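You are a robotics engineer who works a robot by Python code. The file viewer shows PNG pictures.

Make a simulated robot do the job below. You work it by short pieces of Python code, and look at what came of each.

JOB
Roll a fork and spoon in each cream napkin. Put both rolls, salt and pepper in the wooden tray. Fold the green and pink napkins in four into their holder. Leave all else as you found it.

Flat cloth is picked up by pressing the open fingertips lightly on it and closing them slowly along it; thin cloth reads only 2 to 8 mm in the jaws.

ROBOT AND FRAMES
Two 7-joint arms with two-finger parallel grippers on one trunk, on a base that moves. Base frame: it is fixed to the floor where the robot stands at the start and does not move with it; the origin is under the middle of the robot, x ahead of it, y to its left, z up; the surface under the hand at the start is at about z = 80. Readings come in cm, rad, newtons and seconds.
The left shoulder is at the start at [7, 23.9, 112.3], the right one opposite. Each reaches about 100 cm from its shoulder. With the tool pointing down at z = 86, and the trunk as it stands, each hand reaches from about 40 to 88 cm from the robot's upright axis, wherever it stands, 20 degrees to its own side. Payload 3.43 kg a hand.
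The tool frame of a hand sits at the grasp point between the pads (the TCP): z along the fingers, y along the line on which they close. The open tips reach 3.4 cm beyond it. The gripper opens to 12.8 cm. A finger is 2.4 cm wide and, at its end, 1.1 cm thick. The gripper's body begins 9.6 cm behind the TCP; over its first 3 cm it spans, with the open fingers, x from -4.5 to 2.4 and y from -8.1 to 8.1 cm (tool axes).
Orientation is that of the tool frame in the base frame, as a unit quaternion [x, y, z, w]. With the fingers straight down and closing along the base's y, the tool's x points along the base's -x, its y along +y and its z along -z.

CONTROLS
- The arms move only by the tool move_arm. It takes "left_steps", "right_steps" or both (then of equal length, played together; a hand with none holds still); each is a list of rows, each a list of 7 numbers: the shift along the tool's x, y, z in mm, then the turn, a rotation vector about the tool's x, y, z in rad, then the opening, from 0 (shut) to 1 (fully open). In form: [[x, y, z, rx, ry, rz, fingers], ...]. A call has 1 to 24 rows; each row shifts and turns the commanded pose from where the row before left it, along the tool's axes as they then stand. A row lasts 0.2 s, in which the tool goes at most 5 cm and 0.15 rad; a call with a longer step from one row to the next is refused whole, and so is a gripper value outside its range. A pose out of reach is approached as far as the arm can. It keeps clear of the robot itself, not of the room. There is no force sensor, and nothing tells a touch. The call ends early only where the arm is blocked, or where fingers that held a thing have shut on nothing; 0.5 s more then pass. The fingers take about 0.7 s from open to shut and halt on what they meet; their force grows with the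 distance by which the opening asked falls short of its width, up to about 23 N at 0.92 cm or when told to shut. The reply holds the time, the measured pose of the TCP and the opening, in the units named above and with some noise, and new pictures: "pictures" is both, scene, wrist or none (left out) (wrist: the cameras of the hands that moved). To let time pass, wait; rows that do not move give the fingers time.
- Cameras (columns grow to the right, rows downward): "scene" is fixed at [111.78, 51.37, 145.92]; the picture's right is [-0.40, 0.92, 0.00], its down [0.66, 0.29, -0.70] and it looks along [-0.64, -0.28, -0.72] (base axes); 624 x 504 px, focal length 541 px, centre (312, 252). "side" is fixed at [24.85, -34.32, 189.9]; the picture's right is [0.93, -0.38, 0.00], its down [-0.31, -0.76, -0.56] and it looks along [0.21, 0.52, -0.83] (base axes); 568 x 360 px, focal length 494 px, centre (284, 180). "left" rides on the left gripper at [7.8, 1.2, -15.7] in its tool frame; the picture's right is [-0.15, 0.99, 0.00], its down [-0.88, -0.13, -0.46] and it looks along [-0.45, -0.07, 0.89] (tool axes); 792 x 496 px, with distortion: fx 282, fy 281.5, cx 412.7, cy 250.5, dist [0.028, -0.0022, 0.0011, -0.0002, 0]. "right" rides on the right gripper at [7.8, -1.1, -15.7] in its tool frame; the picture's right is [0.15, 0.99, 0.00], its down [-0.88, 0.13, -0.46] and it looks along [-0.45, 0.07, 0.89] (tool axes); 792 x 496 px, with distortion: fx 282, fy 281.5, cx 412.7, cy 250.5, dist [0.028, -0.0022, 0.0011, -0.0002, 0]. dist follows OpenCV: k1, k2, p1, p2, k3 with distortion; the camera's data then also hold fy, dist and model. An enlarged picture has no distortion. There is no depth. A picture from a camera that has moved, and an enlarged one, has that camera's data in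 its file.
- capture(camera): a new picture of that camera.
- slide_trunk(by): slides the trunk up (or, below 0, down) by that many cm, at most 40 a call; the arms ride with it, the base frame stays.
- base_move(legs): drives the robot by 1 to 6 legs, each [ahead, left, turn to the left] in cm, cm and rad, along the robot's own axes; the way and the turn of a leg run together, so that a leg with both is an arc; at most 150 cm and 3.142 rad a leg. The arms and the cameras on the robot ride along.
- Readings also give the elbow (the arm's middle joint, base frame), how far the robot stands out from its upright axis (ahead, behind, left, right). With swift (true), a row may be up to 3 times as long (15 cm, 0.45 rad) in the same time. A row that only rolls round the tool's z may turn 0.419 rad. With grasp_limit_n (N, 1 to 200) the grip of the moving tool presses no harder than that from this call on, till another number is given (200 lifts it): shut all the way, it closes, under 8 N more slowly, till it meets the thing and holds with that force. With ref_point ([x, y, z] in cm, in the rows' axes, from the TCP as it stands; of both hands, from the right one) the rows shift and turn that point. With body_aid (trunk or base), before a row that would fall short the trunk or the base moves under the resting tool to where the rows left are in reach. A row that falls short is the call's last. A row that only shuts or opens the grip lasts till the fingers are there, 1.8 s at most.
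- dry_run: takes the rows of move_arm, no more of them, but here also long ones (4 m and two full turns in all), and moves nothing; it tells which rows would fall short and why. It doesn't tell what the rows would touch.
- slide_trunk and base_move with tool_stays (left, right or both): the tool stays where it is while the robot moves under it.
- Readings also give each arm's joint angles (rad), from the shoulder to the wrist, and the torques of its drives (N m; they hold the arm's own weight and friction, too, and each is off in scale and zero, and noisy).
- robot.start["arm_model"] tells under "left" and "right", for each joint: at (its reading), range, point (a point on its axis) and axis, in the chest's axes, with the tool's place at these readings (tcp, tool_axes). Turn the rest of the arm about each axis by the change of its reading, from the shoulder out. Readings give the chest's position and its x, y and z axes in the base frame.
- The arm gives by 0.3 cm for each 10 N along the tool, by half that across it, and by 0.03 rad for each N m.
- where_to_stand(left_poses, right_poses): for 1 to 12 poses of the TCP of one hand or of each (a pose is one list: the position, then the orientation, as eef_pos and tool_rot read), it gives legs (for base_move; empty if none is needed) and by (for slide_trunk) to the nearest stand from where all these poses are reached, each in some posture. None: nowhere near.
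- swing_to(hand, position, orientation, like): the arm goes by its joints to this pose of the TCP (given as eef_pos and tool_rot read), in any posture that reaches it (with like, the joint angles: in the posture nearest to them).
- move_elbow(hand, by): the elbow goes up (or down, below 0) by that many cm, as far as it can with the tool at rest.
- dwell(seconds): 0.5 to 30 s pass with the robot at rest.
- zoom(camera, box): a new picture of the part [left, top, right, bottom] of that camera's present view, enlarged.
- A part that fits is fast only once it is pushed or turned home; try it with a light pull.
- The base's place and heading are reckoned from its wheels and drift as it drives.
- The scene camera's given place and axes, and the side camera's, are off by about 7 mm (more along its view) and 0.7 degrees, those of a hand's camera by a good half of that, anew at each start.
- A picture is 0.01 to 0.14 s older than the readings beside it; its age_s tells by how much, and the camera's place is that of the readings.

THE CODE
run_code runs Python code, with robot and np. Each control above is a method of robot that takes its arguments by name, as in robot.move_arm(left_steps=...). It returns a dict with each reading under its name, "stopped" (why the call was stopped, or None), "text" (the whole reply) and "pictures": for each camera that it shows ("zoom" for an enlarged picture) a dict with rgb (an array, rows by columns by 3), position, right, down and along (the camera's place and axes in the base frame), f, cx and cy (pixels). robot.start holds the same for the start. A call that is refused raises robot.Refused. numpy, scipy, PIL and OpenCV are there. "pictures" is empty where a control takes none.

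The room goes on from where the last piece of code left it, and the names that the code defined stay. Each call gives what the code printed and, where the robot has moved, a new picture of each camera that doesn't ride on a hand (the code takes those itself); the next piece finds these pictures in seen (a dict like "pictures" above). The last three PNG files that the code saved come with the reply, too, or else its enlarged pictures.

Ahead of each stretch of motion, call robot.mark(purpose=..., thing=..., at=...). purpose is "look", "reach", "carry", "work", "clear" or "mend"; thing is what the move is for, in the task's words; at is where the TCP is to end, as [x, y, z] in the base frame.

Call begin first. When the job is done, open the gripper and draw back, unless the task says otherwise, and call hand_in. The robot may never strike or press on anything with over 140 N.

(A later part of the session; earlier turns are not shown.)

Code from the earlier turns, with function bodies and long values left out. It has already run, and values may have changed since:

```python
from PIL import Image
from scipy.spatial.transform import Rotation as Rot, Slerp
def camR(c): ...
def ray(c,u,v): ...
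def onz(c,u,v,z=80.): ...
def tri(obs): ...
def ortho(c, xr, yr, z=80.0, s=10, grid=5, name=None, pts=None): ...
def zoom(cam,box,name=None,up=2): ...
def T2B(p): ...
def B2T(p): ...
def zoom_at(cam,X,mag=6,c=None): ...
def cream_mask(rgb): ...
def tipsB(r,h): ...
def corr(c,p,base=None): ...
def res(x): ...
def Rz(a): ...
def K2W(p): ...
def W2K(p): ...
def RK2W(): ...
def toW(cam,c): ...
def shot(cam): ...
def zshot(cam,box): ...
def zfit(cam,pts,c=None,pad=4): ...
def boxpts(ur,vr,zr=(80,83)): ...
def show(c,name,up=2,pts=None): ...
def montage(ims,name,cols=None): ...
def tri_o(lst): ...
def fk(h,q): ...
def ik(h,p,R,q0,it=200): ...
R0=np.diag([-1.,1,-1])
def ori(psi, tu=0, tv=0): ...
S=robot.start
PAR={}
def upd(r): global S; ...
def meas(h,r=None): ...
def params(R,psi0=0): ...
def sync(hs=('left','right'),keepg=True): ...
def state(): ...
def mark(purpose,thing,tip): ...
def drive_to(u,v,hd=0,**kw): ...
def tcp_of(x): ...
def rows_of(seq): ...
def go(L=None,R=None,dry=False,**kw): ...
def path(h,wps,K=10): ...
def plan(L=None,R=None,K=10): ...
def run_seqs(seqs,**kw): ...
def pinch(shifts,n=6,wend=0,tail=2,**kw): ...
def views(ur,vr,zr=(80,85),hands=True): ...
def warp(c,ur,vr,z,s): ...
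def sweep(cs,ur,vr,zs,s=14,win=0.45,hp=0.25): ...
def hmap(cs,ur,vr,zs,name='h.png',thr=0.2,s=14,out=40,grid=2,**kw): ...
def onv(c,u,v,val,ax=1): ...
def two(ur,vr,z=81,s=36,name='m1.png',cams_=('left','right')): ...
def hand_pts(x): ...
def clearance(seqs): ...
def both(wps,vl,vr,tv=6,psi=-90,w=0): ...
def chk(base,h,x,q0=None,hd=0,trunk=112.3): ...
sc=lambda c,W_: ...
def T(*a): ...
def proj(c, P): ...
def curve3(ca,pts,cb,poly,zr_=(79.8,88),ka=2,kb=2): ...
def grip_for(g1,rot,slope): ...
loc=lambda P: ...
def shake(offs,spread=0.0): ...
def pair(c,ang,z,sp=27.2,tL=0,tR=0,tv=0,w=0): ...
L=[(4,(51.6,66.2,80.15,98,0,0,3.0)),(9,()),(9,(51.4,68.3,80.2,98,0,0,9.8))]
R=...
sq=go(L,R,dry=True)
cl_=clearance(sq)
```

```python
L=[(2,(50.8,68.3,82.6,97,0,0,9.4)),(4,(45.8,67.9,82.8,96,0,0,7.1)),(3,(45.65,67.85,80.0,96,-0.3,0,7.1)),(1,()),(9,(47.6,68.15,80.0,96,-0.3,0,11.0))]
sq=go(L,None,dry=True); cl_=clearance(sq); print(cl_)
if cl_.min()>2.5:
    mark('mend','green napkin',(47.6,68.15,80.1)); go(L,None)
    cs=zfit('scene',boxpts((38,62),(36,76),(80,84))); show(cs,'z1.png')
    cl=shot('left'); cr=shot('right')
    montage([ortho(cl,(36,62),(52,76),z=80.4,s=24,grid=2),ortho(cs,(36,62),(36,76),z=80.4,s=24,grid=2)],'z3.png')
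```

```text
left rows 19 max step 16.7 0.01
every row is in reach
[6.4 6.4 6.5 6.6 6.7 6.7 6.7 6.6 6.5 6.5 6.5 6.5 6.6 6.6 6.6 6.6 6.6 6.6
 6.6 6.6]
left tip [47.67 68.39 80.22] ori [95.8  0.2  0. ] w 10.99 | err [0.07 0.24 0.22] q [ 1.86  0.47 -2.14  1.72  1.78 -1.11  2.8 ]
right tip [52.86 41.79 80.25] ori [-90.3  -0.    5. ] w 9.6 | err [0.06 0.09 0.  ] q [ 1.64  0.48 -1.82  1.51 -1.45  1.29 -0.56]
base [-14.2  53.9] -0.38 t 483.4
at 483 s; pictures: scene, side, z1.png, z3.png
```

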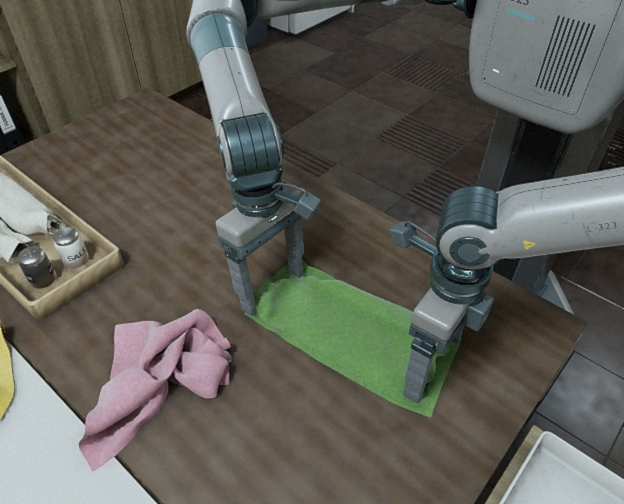

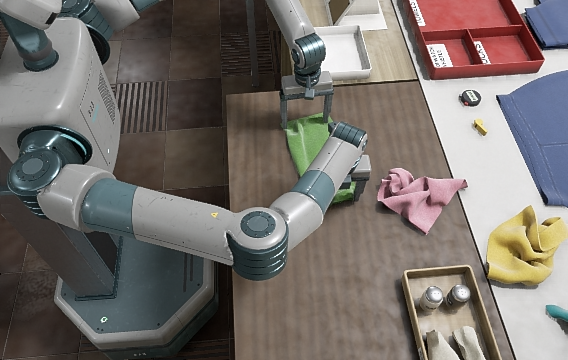

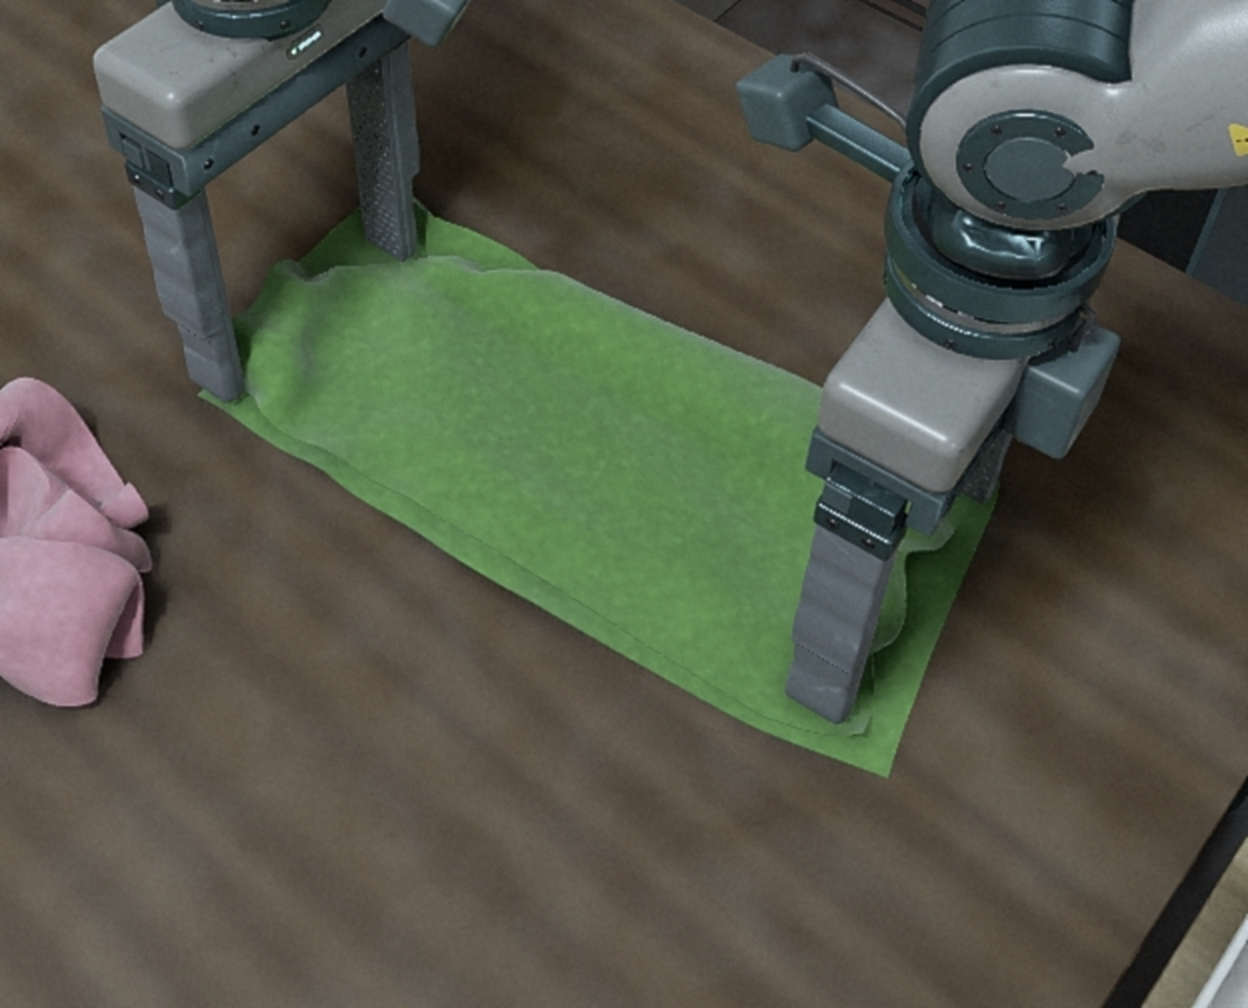

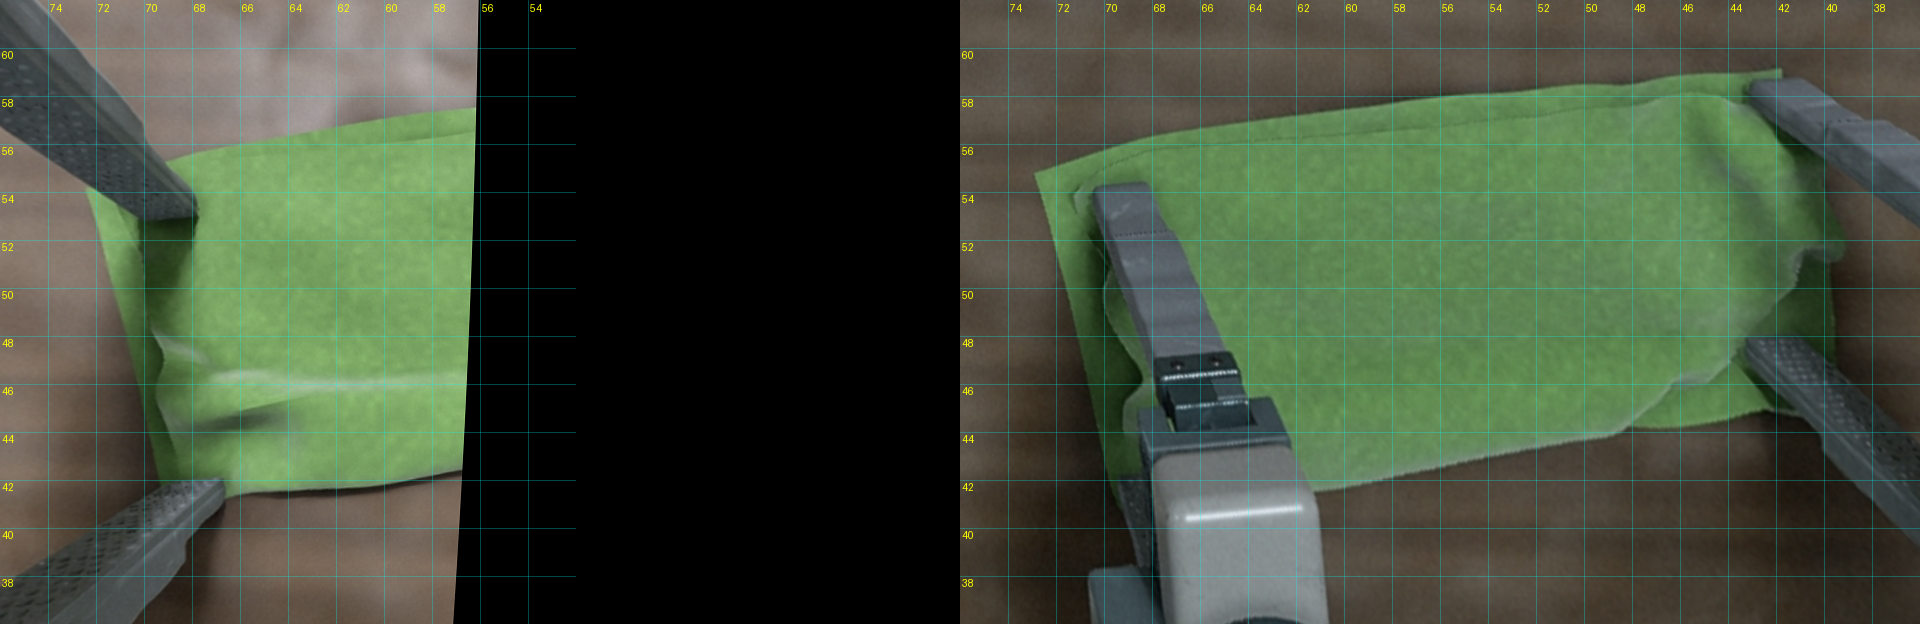

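```python
def lean(psi,t,s=0):
    # t: lean about closing axis (fingers toward e1), s: lean about e1 (fingers toward e2)
    R=Rz(np.radians(psi))@Rot.from_euler('x',s,degrees=True).as_matrix()@Rot.from_euler('y',-t,degrees=True).as_matrix()@R0
    return tuple(params(R,psi))
print(lean(9,22),lean(9,-6))
Mp=(56.5,57.1); Cp=(44.4,54.8)
for tR,tL in((22,-6),(25,-8),(20,-10)):
    print(tR,tL,clearance({'left':[np.r_[Mp,80.1,lean(9,tL),4.4]],'right':[np.r_[Cp,80.3,lean(9,tR),4.4]]}))
for b in [(-2,56),(-2,62),(-4,68)]:
    chk(b,'left',Mp+(80.1,)+lean(9,-6)+(4,)); chk(b,'right',Cp+(80.3,)+lean(9,22)+(4,)); chk(b,'right',Cp+(97,)+lean(9,22)+(4,))
    chk(b,'left',(65.2,102,81.5)+lean(0,-6,22)+(4,)); chk(b,'right',(53,102,81.5)+lean(0,22,22)+(4,))
    chk(b,'left',(65.2,95,89)+lean(0,-6,10)+(4,)); chk(b,'right',(53,95,89)+lean(0,22,10)+(4,))
print(robot.start['arm_model']['right']['range']); print({k:v for k,v in S.items() if 'stand' in k or 'out' in k})
```

```text
(np.float64(9.693875785493637), np.float64(21.715282070209437), np.float64(3.616490571166244)) (np.float64(9.048756478691688), np.float64(-5.925863849361428), np.float64(-0.9419680223156743))
22 -6 [5.5]
25 -8 [7.]
20 -10 [6.4]
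(-2, 56) left (56.5, 57.1, 80.1, np.float64(9.048756478691688), np.float64(-5.925863849361428), np.float64(-0.9419680223156743), 4) [ 1.72  0.24 -1.95  1.57  1.83 -1.25  1.4 ] err 0.0 0.0 elbow [ 47.  87. 118.]
(-2, 56) right (44.4, 54.8, 80.3, np.float64(9.693875785493637), np.float64(21.715282070209437), np.float64(3.616490571166244), 4) [ 1.76  0.23 -2.01  2.33 -2.07  1.32 -1.09] err 0.0 0.0 elbow [ 46.  25. 119.]
(-2, 56) right (44.4, 54.8, 97, np.float64(9.693875785493637), np.float64(21.715282070209437), np.float64(3.616490571166244), 4) [ 2.01  0.32 -1.7   2.31 -1.62  1.39 -1.29] err 0.0 0.0 elbow [ 42.  21. 130.]
(-2, 56) left (65.2, 102, 81.5, np.float64(6.689688266434621e-16), np.float64(-6.000000000000001), np.float64(21.999999999999996), 4) [ 1.81  0.68 -2.21  1.33  1.62 -1.45  0.61] err 0.0 0.0 elbow [ 39. 105. 119.]
(-2, 56) right (53, 102, 81.5, np.float64(-2.9411253751275193e-16), np.float64(22.0), np.float64(22.0), 4) [ 1.37 -0.38 -1.57  0.99 -2.18  1.21 -1.43] err 16.24 0.192 elbow [ 42.  51. 105.]
(-2, 56) left (65.2, 95, 89, np.float64(1.3612352219078875e-17), np.float64(-6.000000000000001), np.float64(10.0), 4) [ 1.88  0.7  -2.06  1.35  1.78 -1.54  0.58] err 0.0 0.0 elbow [ 38. 105. 122.]
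(-2, 56) right (53, 95, 89, np.float64(1.3068413338949678e-16), np.float64(22.0), np.float64(10.0), 4) [ 1.6  -0.38 -1.57  1.08 -1.93  1.42 -1.47] err 11.33 0.147 elbow [ 43.  51. 114.]
(-2, 62) left (56.5, 57.1, 80.1, np.float64(9.048756478691688), np.float64(-5.925863849361428), np.float64(-0.9419680223156743), 4) [ 1.7   0.12 -1.92  1.47  1.85 -1.27  1.42] err 0.0 0.0 elbow [ 47.  88. 117.]
(-2, 62) right (44.4, 54.8, 80.3, np.float64(9.693875785493637), np.float64(21.715282070209437), np.float64(3.616490571166244), 4) [ 1.76  0.4  -2.04  2.43 -2.13  1.32 -1.15] err 0.0 0.0 elbow [ 45.  24. 119.]
(-2, 62) right (44.4, 54.8, 97, np.float64(9.693875785493637), np.float64(21.715282070209437), np.float64(3.616490571166244), 4) [ 2.03  0.48 -1.73  2.41 -1.63  1.39 -1.37] err 0.0 0.0 elbow [ 40.  21. 129.]
(-2, 62) left (65.2, 102, 81.5, np.float64(6.689688266434621e-16), np.float64(-6.000000000000001), np.float64(21.999999999999996), 4) [ 1.81  0.6  -2.19  1.37  1.65 -1.47  0.72] err 0.0 0.0 elbow [ 41. 108. 119.]
(-2, 62) right (53, 102, 81.5, np.float64(-2.9411253751275193e-16), np.float64(22.0), np.float64(22.0), 4) [ 1.39 -0.38 -1.6   1.2  -2.17  1.23 -1.35] err 4.08 0.05 elbow [ 43.  57. 106.]
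(-2, 62) left (65.2, 95, 89, np.float64(1.3612352219078875e-17), np.float64(-6.000000000000001), np.float64(10.0), 4) [ 1.87  0.62 -2.04  1.38  1.8  -1.54  0.69] err 0.0 0.0 elbow [ 40. 108. 122.]
(-2, 62) right (53, 95, 89, np.float64(1.3068413338949678e-16), np.float64(22.0), np.float64(10.0), 4) [ 1.72 -0.38 -1.7   1.3  -1.8   1.32 -1.36] err 0.54 0.008 elbow [ 43.  57. 118.]
(-4, 68) left (56.5, 57.1, 80.1, np.float64(9.048756478691688), np.float64(-5.925863849361428), np.float64(-0.9419680223156743), 4) [ 1.66 -0.03 -1.89  1.25  1.88 -1.32  1.36] err 0.0 0.0 elbow [ 45.  87. 115.]
(-4, 68) right (44.4, 54.8, 80.3, np.float64(9.693875785493637), np.float64(21.715282070209437), np.float64(3.616490571166244), 4) [ 1.76  0.59 -2.06  2.44 -2.16  1.27 -1.33] err 0.0 0.0 elbow [ 39.  22. 118.]
(-4, 68) right (44.4, 54.8, 97, np.float64(9.693875785493637), np.float64(21.715282070209437), np.float64(3.616490571166244), 4) [ 2.02  0.67 -1.76  2.42 -1.65  1.38 -1.54] err 0.0 0.0 elbow [ 35.  20. 127.]
(-4, 68) left (65.2, 102, 81.5, np.float64(6.689688266434621e-16), np.float64(-6.000000000000001), np.float64(21.999999999999996), 4) [ 1.77  0.48 -2.16  1.28  1.68 -1.5   0.75] err 0.0 0.0 elbow [ 41. 109. 119.]
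(-4, 68) right (53, 102, 81.5, np.float64(-2.9411253751275193e-16), np.float64(22.0), np.float64(22.0), 4) [ 1.64 -0.32 -1.88  1.38 -1.94  0.98 -1.18] err 0.0 0.0 elbow [ 42.  60. 114.]
(-4, 68) left (65.2, 95, 89, np.float64(1.3612352219078875e-17), np.float64(-6.000000000000001), np.float64(10.0), 4) [ 1.84  0.5  -2.01  1.29  1.83 -1.55  0.73] err 0.0 0.0 elbow [ 41. 110. 122.]
(-4, 68) right (53, 95, 89, np.float64(1.3068413338949678e-16), np.float64(22.0), np.float64(10.0), 4) [ 1.79 -0.25 -1.78  1.46 -1.74  1.23 -1.32] err 0.0 0.0 elbow [ 42.  58. 121.]
[[-1.15192, 2.96706], [-0.40143, 2.56563], [-2.56563, 2.56563], [0.03491, 2.51327], [-2.86234, 2.86234], [-2.00713, 2.00713], [-3.00197, 3.00197]]
{"left joints allow a turn about the tool's z of": [5.76, -0.175], 'stands out': [74.0, 30.0, 49.0, 49.0]}
at 483 s; pictures: none, as the robot has not moved
```

```python
lL=lean(9,-7); lR=lean(9,22)
L=[(2,(47.6,68.0,83,95,0,0,10.8)),(11,(50.5,56,88,)+lL+(4.4,))]
R=[(2,(52.6,41.7,83.3,-89,0,5,9.6)),(7,(40,39,88,-30,12,4,5.5)),(4,(36,39.5,88)+lR+(4.4,))]
sq=go(L,R,dry=True); cl_=clearance(sq); print(cl_)
if cl_.min()>2.5:
    mark('reach','green napkin',(56.5,57.1,80.1)); go(L,R)
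    drive_to(-6,69); state()
    cs=zfit('scene',boxpts((38,62),(36,76),(80,84))); show(cs,'z1.png')
    cl=shot('left'); cr=shot('right')
    montage([ortho(c,(36,62),(36,76),z=80.2,s=18,grid=2) for c in (cl,cr,cs)],'z3.png',2)
```

```text
left rows 17 max step 16.6 0.135
right rows 17 max step 21.1 0.135
every row is in reach
[ 6.6  6.6  6.5  6.5  6.   5.7  6.1  7.2  9.   8.8  9.   9.1  8.8  9.
  9.6 10.5 11.7 12.9]
left tip [50.66 56.2  87.97] ori [ 8.9 -7.  -0.9] w 4.42 | err [ 0.16  0.2  -0.03] q [ 1.78  0.23 -1.85  1.35  1.94 -1.44  1.2 ]
right tip [36.03 39.51 87.89] ori [ 9.8 21.7  3.6] w 4.42 | err [ 0.03  0.01 -0.11] q [ 1.85  0.69 -1.87  2.44 -1.92  1.34 -1.49]
base [-14.2  53.9] -0.38 t 487.3
leg [8.1360e+00 1.5102e+01 7.0000e-03]
left tip [58.85 71.94 87.98] ori [ 9.3 -6.8 -0.9] w 4.42 | err [0. 0. 0.] q [ 1.78  0.23 -1.85  1.35  1.94 -1.44  1.21]
right tip [44.32 55.21 87.93] ori [10.  21.6  3.8] w 4.42 | err [0. 0. 0.] q [ 1.85  0.68 -1.87  2.44 -1.92  1.34 -1.49]
base [-6.  69.3] 0.43 t 489.5
at 489 s; pictures: scene, side, z1.png, z3.png
```

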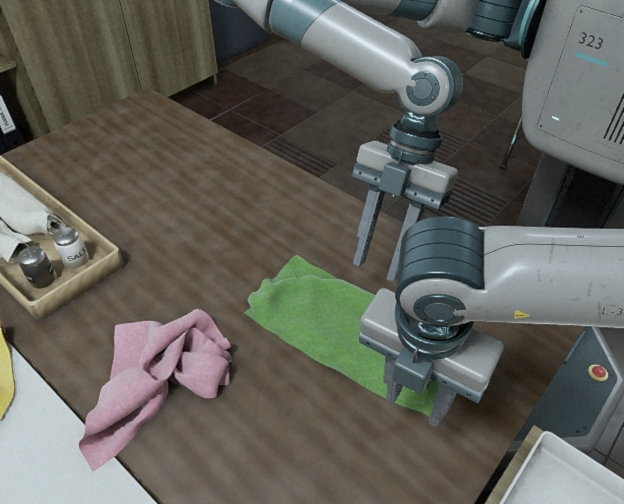

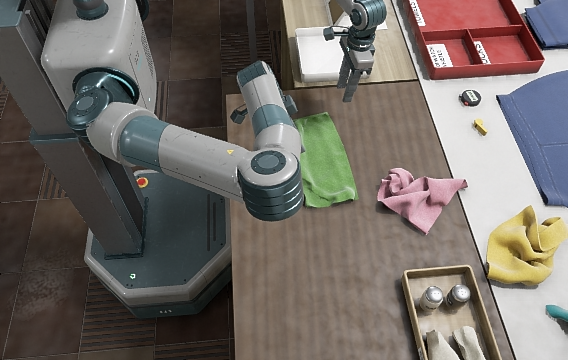

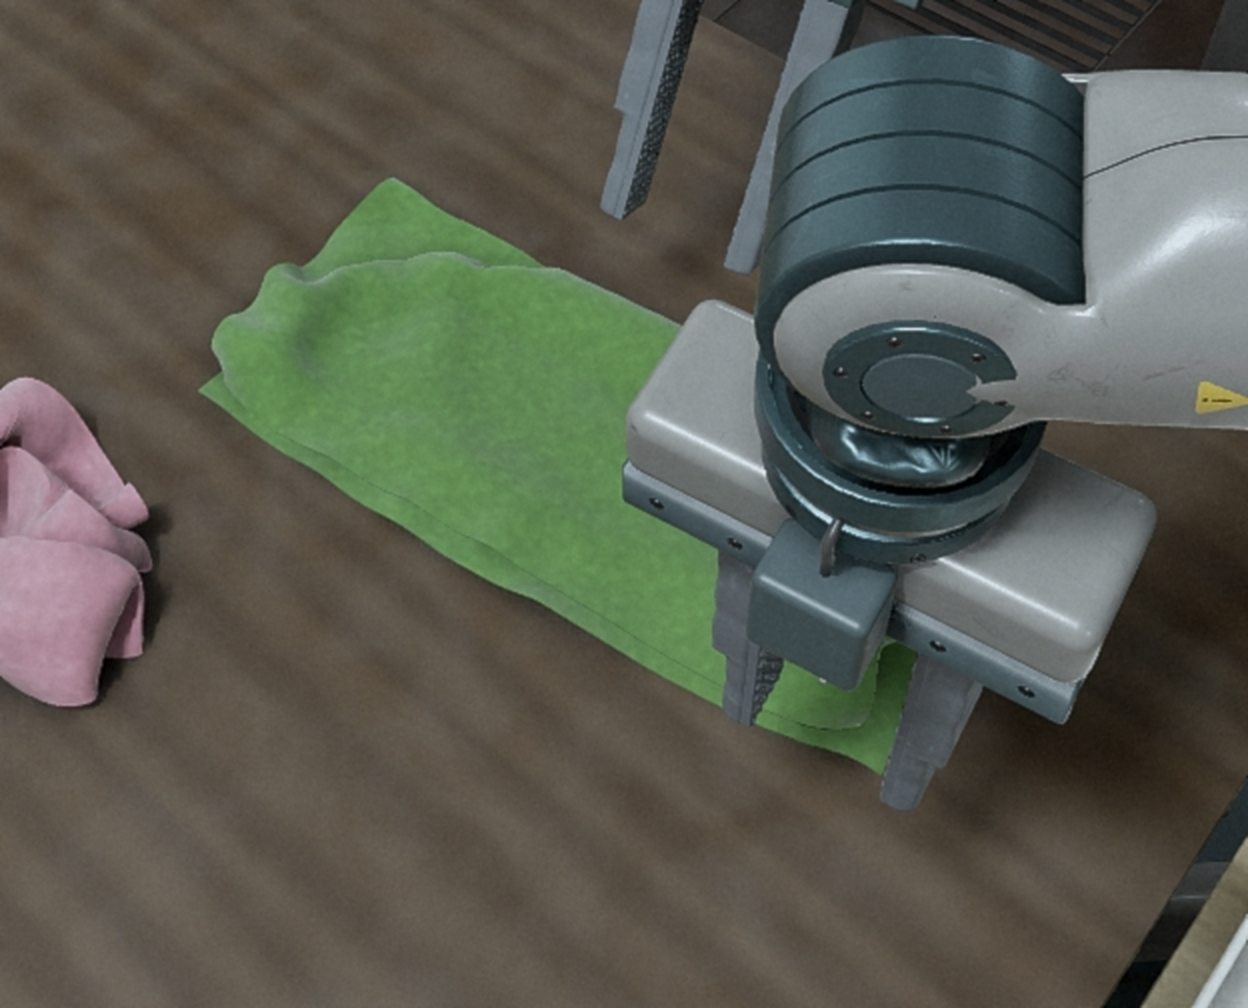

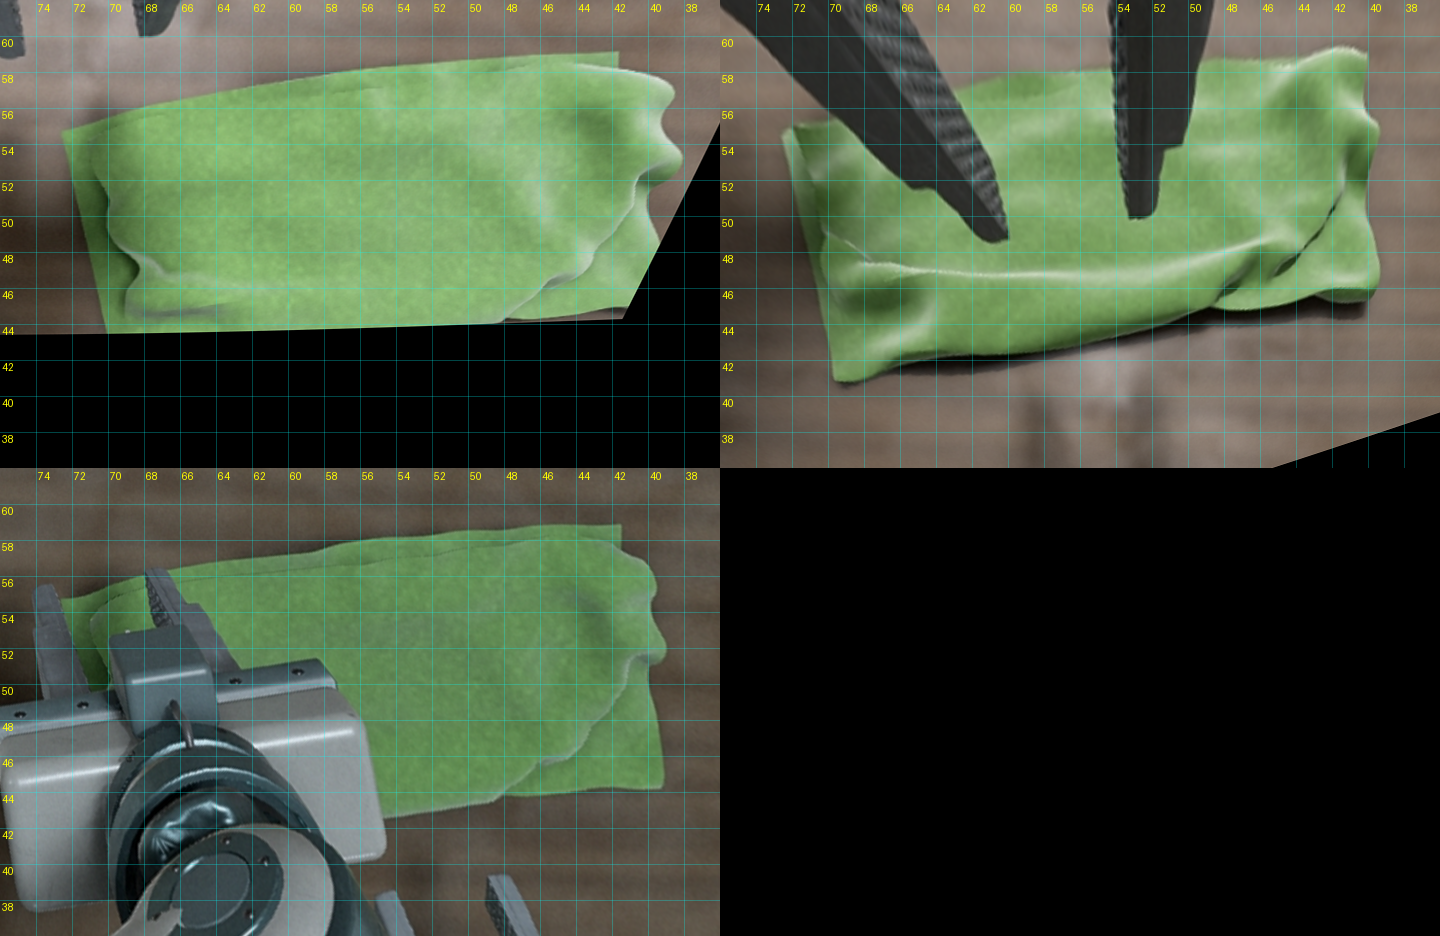

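```python
PAR['left'][6]=4.4; PAR['right'][6]=4.4
L=[(5,(56.6,56.8,83.5)+lL+(4.4,)),(4,(56.5,56.5,80.03)+lL+(4.4,))]
R=[(5,(44.6,54.4,84)+lR+(4.4,)),(4,(44.6,54.3,80.3)+lR+(4.4,))]
sq=go(L,R,dry=True); cl_=clearance(sq); print(cl_)
if cl_.min()>2.5:
    go(L,R)
    l=zfit('left',boxpts((53,60),(52,61),(80,81))); show(l,'z1.png',1.3)
    a=zfit('scene',boxpts((42,60),(50,62),(80,83))); show(a,'z2.png')
```

```text
left rows 10 max step 41.5 0.001
right rows 10 max step 8.8 0.002
every row is in reach
[13.1 10.4  8.1  6.9  6.2  5.7  5.6  5.6  5.6  5.6  5.6]
left tip [56.55 56.45 80.29] ori [ 9.3 -6.7 -1. ] w 4.4 | err [ 0.05 -0.05  0.26] q [ 1.64 -0.1  -1.86  1.1   1.89 -1.37  1.3 ]
right tip [44.64 54.31 80.59] ori [10.1 21.8  3.8] w 4.42 | err [0.04 0.01 0.29] q [ 1.69  0.7  -1.95  2.41 -2.14  1.32 -1.47]
base [-6.  69.3] 0.31 t 491.9
at 492 s; pictures: scene, side, z1.png, z2.png
```

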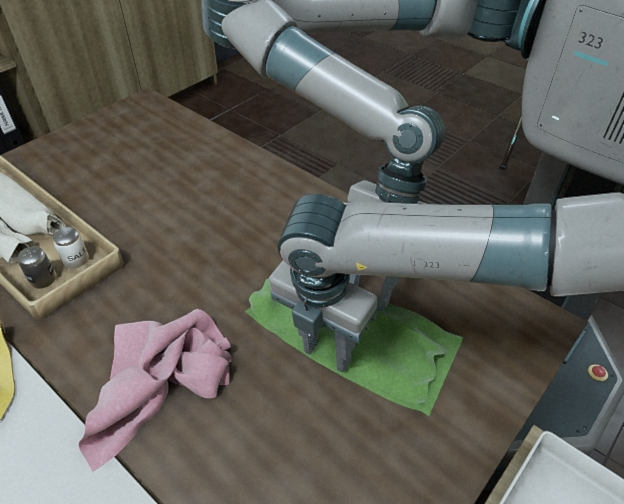

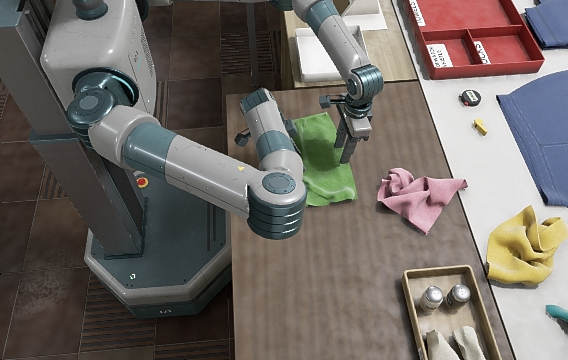

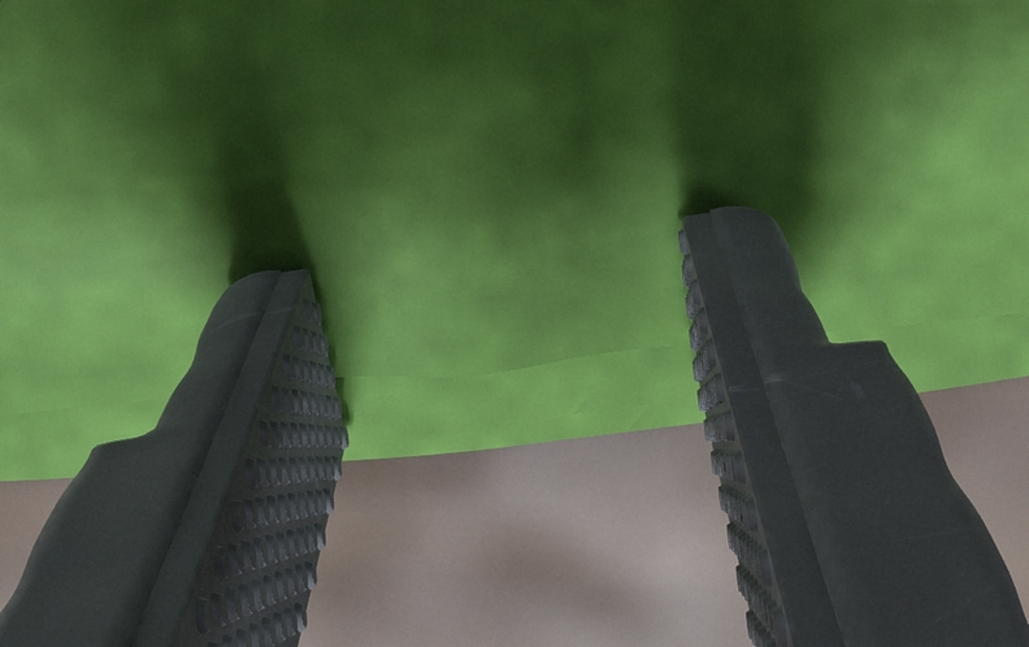

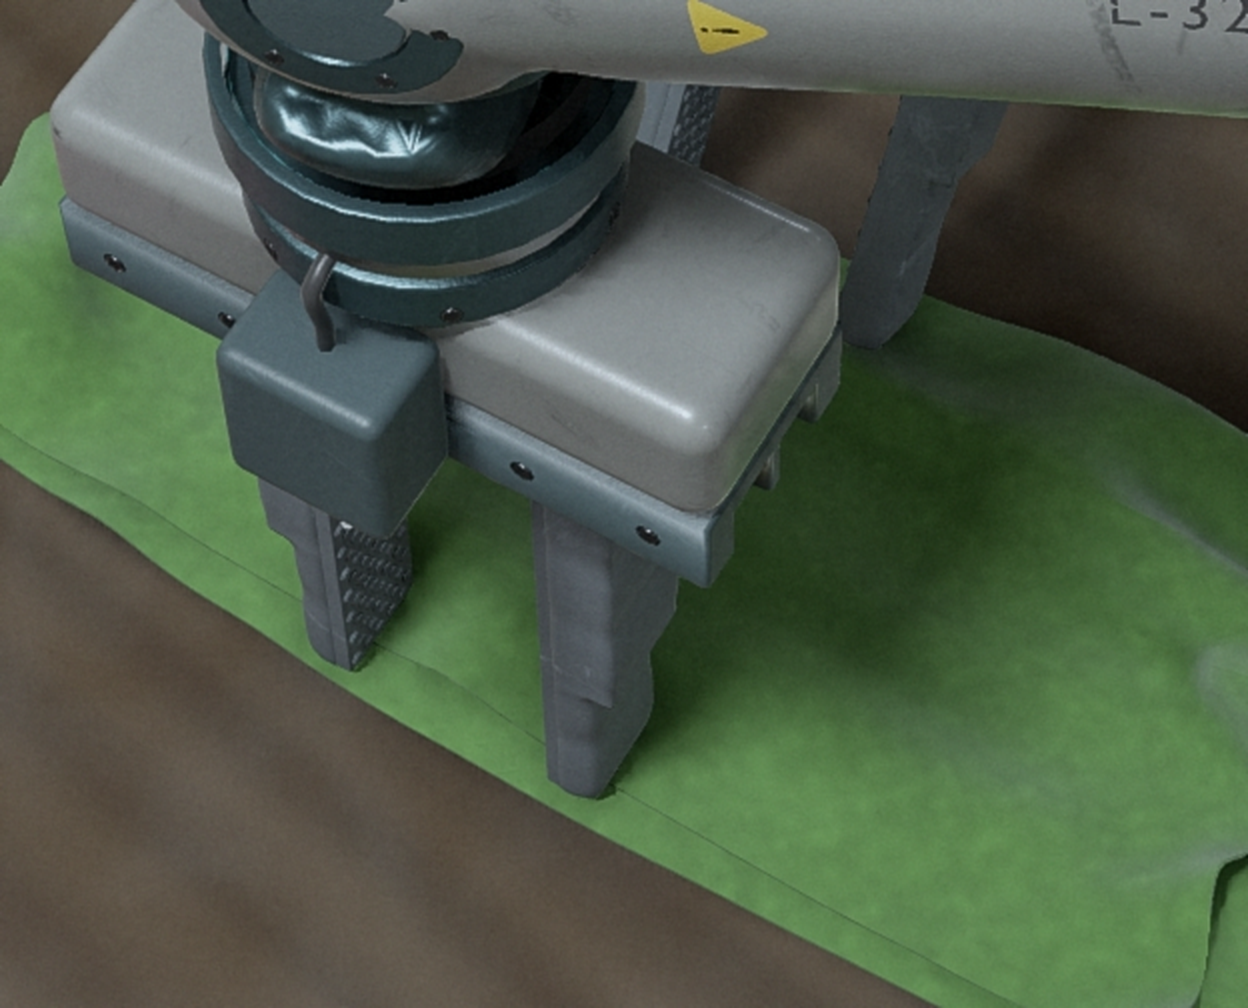

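```python
pinch({'left':(0,0),'right':(0,0)},n=8,grasp_limit_n=15)
mark('work','green napkin',(56.5,56.5,98))
go([(4,(56.5,56.5,85.3)+lL+(0,))],[(4,(44.6,54.3,85.6)+lR+(0,))])
a=zfit('scene',boxpts((40,62),(42,70),(80,86))); show(a,'z1.png')
d=zfit('side',boxpts((40,62),(42,70),(80,86))); show(d,'z2.png')
cl=shot('left'); cr=shot('right')
montage([Image.fromarray(cl['rgb']),Image.fromarray(cr['rgb'])],'z3.png',1)
```

```text
left tip [56.57 56.49 80.29] ori [ 9.1 -6.7 -1.1] w 1.07 | err [ 0.07 -0.01  0.26] q [ 1.64 -0.1  -1.86  1.1   1.88 -1.37  1.29]
right tip [44.62 54.31 80.6 ] ori [ 9.8 22.1  3.6] w 0.19 | err [0.02 0.01 0.3 ] q [ 1.69  0.69 -1.95  2.41 -2.14  1.33 -1.46]
base [-6.  69.3] 0.31 t 496.1
left tip [56.57 56.48 85.3 ] ori [ 9.2 -6.9 -1.2] w 1.06 | err [ 0.07 -0.02 -0.  ] q [ 1.72 -0.09 -1.83  1.11  1.94 -1.42  1.3 ]
right tip [44.57 54.28 85.6 ] ori [ 9.8 21.8  3.6] w 0.19 | err [-0.03 -0.02 -0.  ] q [ 1.8   0.7  -1.9   2.44 -1.99  1.34 -1.49]
base [-6.  69.3] 0.31 t 497.4
at 498 s; pictures: scene, side, z1.png, z2.png, z3.png
```

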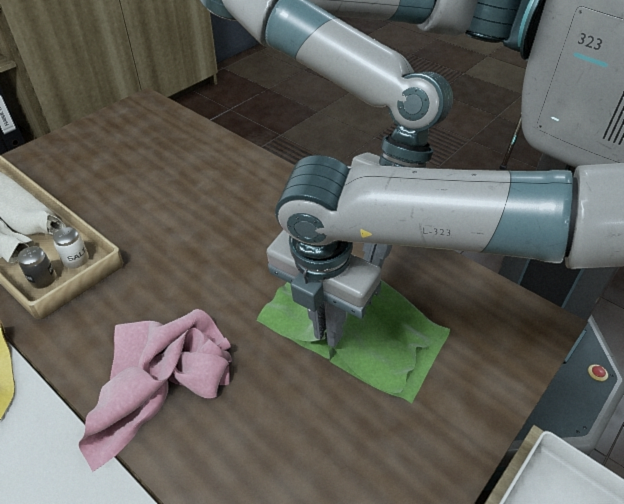

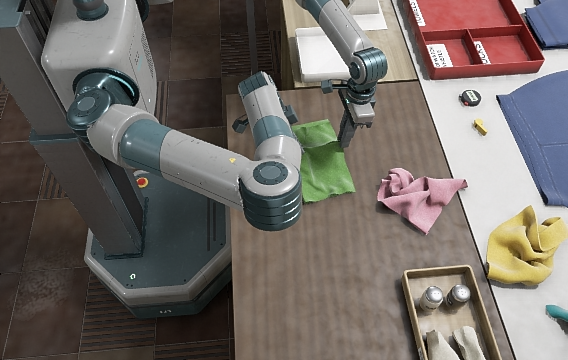

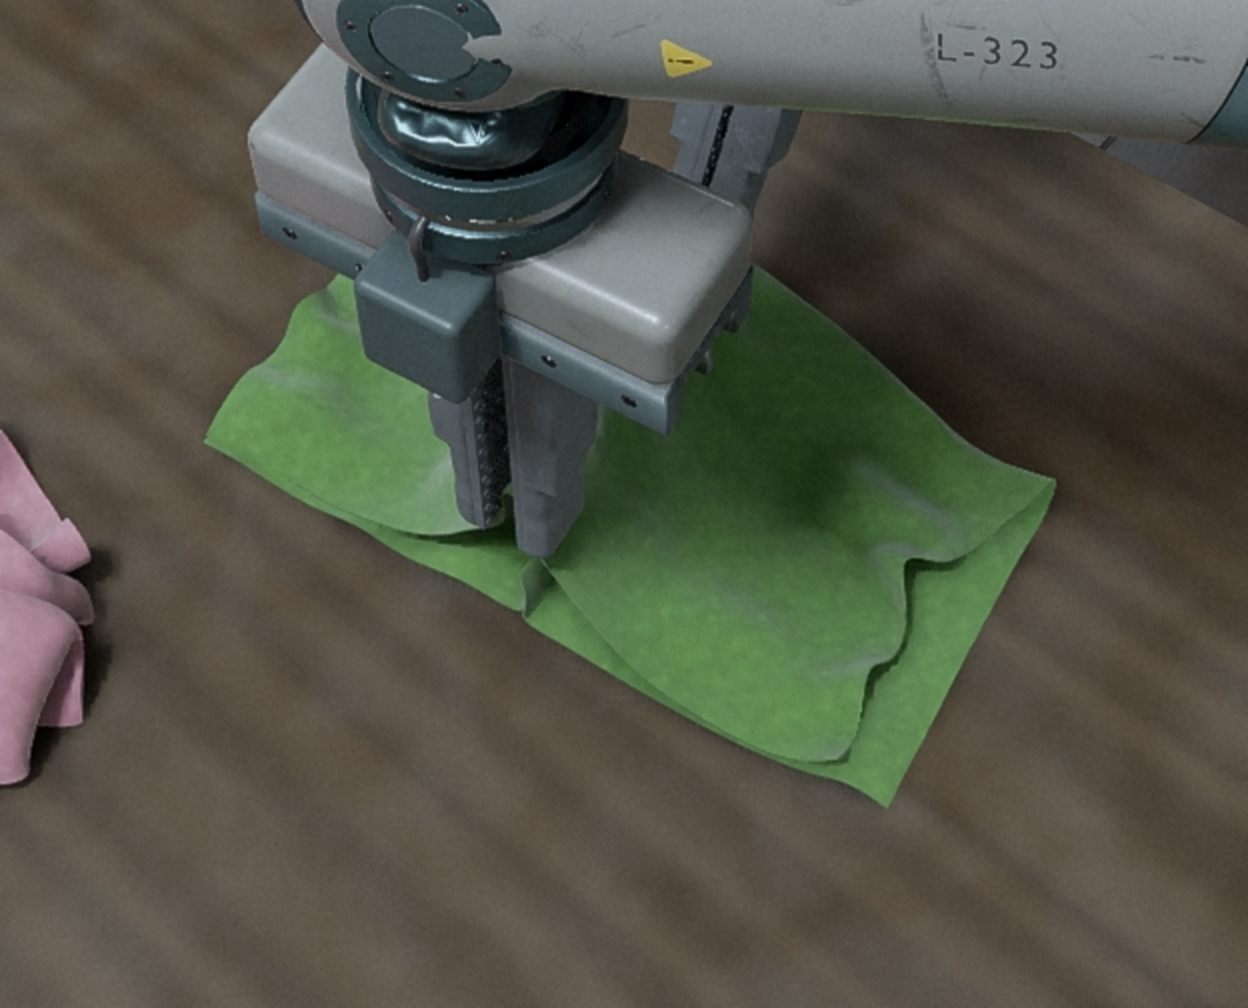

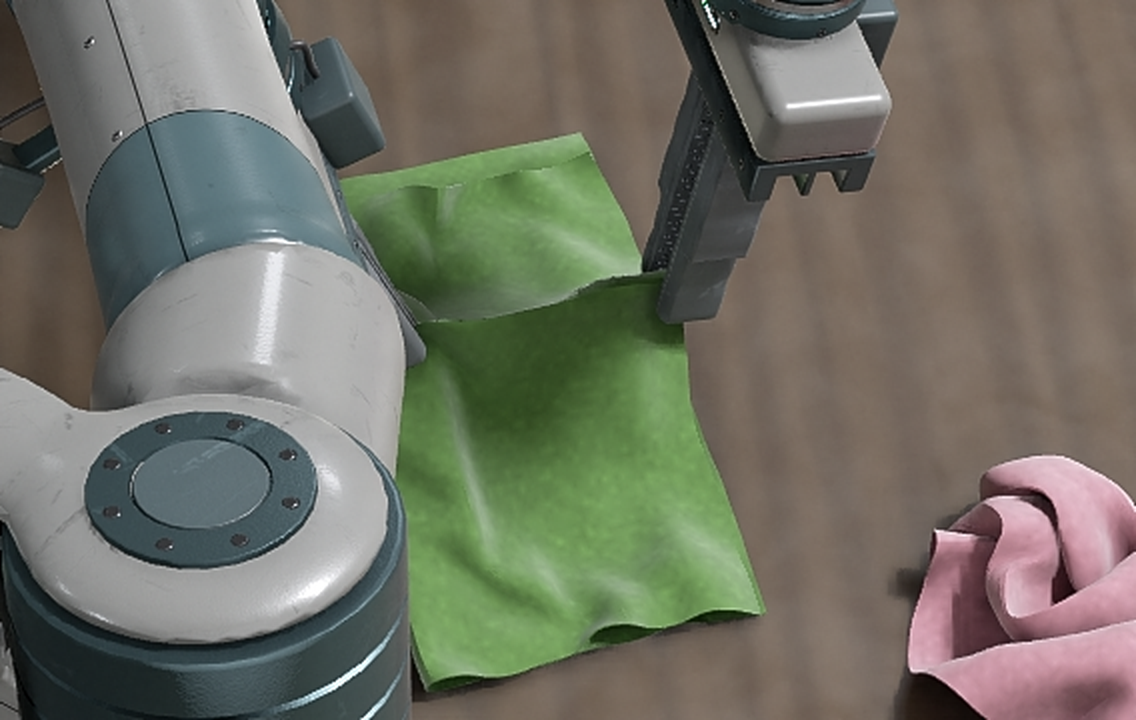

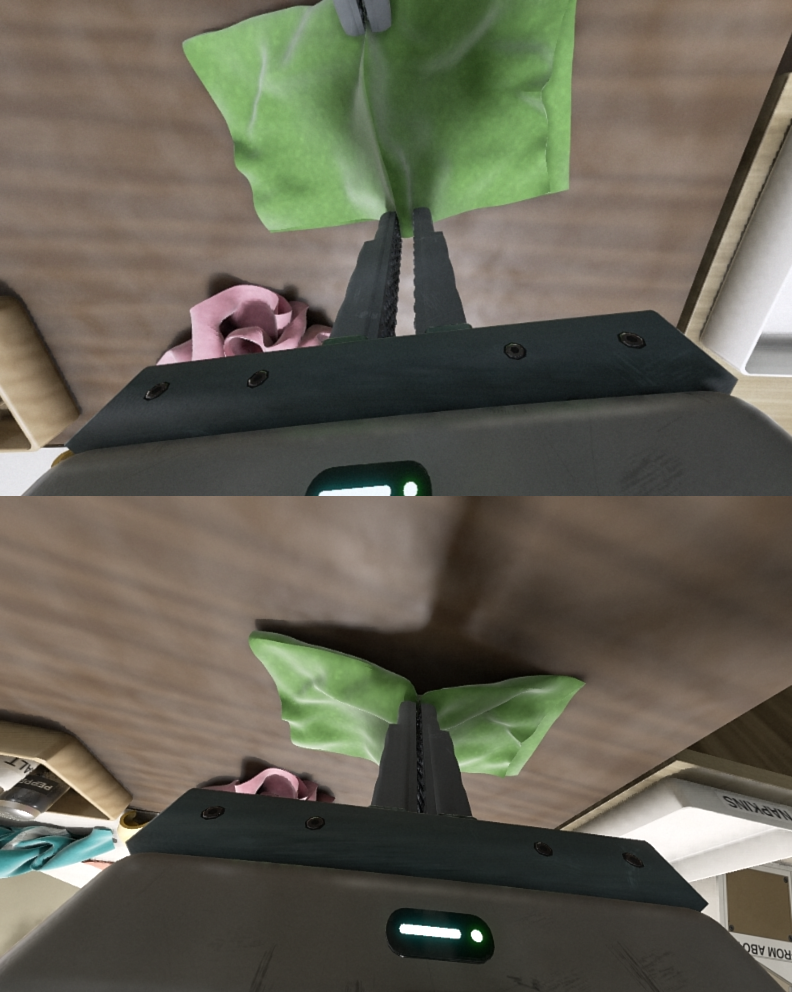

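```python
a=zfit('scene',boxpts((53,60),(51,62),(80,86))); show(a,'z1.png')
l=zfit('left',boxpts((53,60),(52,61),(80,87))); show(l,'z2.png',1.3)
ortho(a,(50,62),(48,66),z=80.15,s=50,grid=1,name='z3.png')
```

```text
at 498 s; pictures: z1.png, z2.png, z3.png
```

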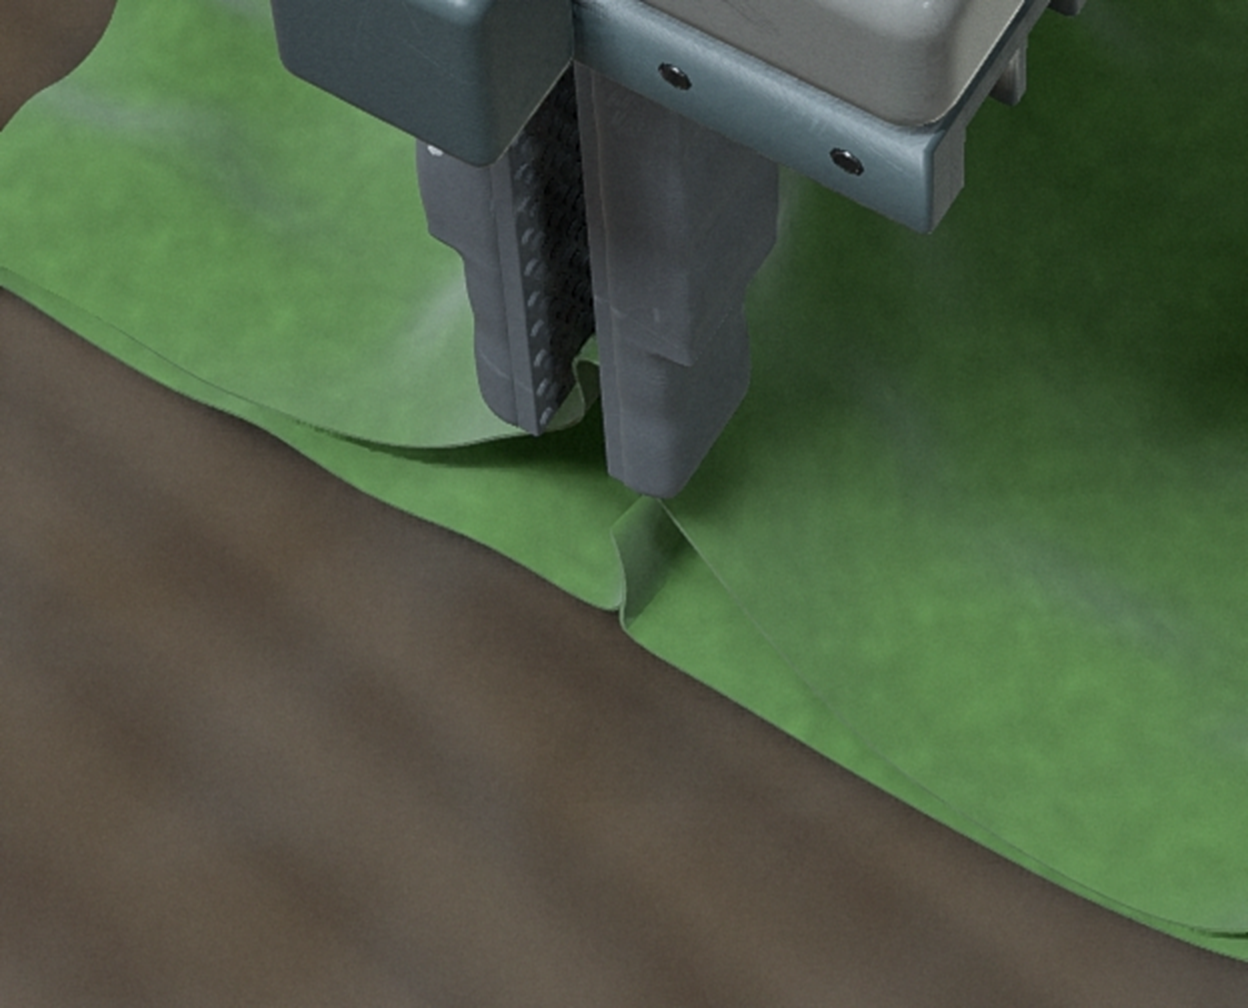

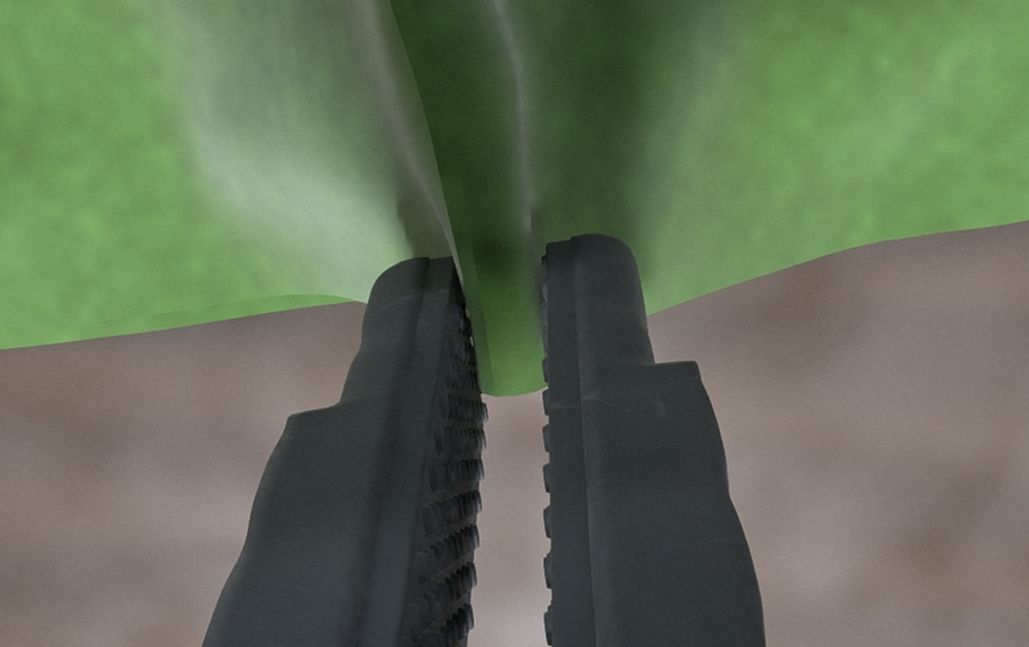

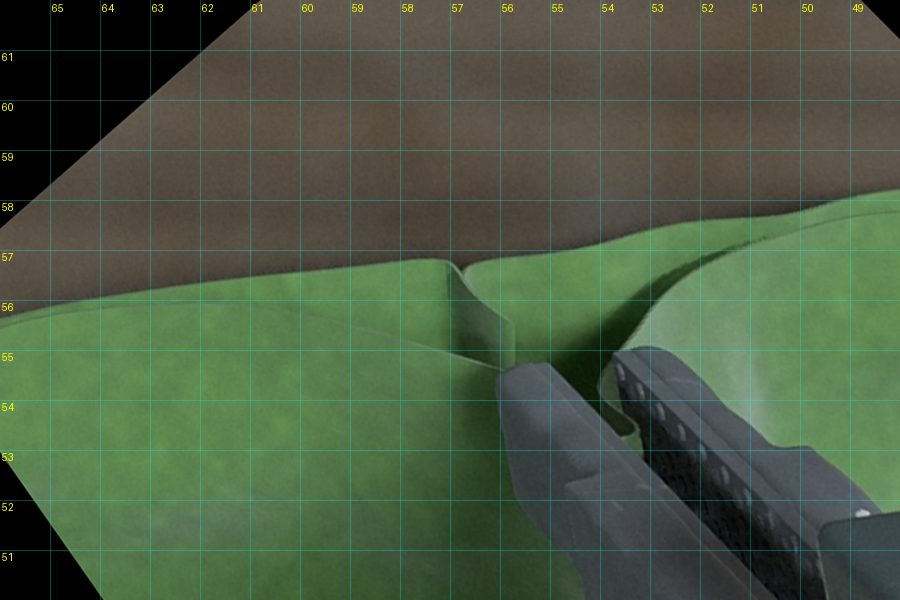

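```python
mark('mend','green napkin',(55.9,56.6,80.3))
go([(3,(56.4,56.55,82.6)+lL+(0,)),(2,(56.0,56.6,82.2)+lL+(3.0,)),(3,(55.9,56.6,80.3)+lL+(3.0,))],[(3,(44.6,54.3,82.6)+lR+(0,)),(5,(44.6,54.3,81.3)+lR+(0,))])
a=zfit('scene',boxpts((53,60),(51,62),(80,84))); show(a,'z1.png')
l=zfit('left',boxpts((53,60),(52,61),(80,83))); show(l,'z2.png',1.3)
```

```text
left tip [55.94 56.57 80.35] ori [ 9.2 -7.2 -1.1] w 2.99 | err [ 0.04 -0.03  0.05] q [ 1.65 -0.09 -1.87  1.13  1.9  -1.36  1.31]
right tip [44.61 54.3  81.34] ori [ 9.8 21.8  3.6] w 0.19 | err [ 0.01 -0.    0.04] q [ 1.72  0.69 -1.96  2.42 -2.12  1.32 -1.46]
base [-6.  69.3] 0.31 t 499.5
at 500 s; pictures: scene, side, z1.png, z2.png
```

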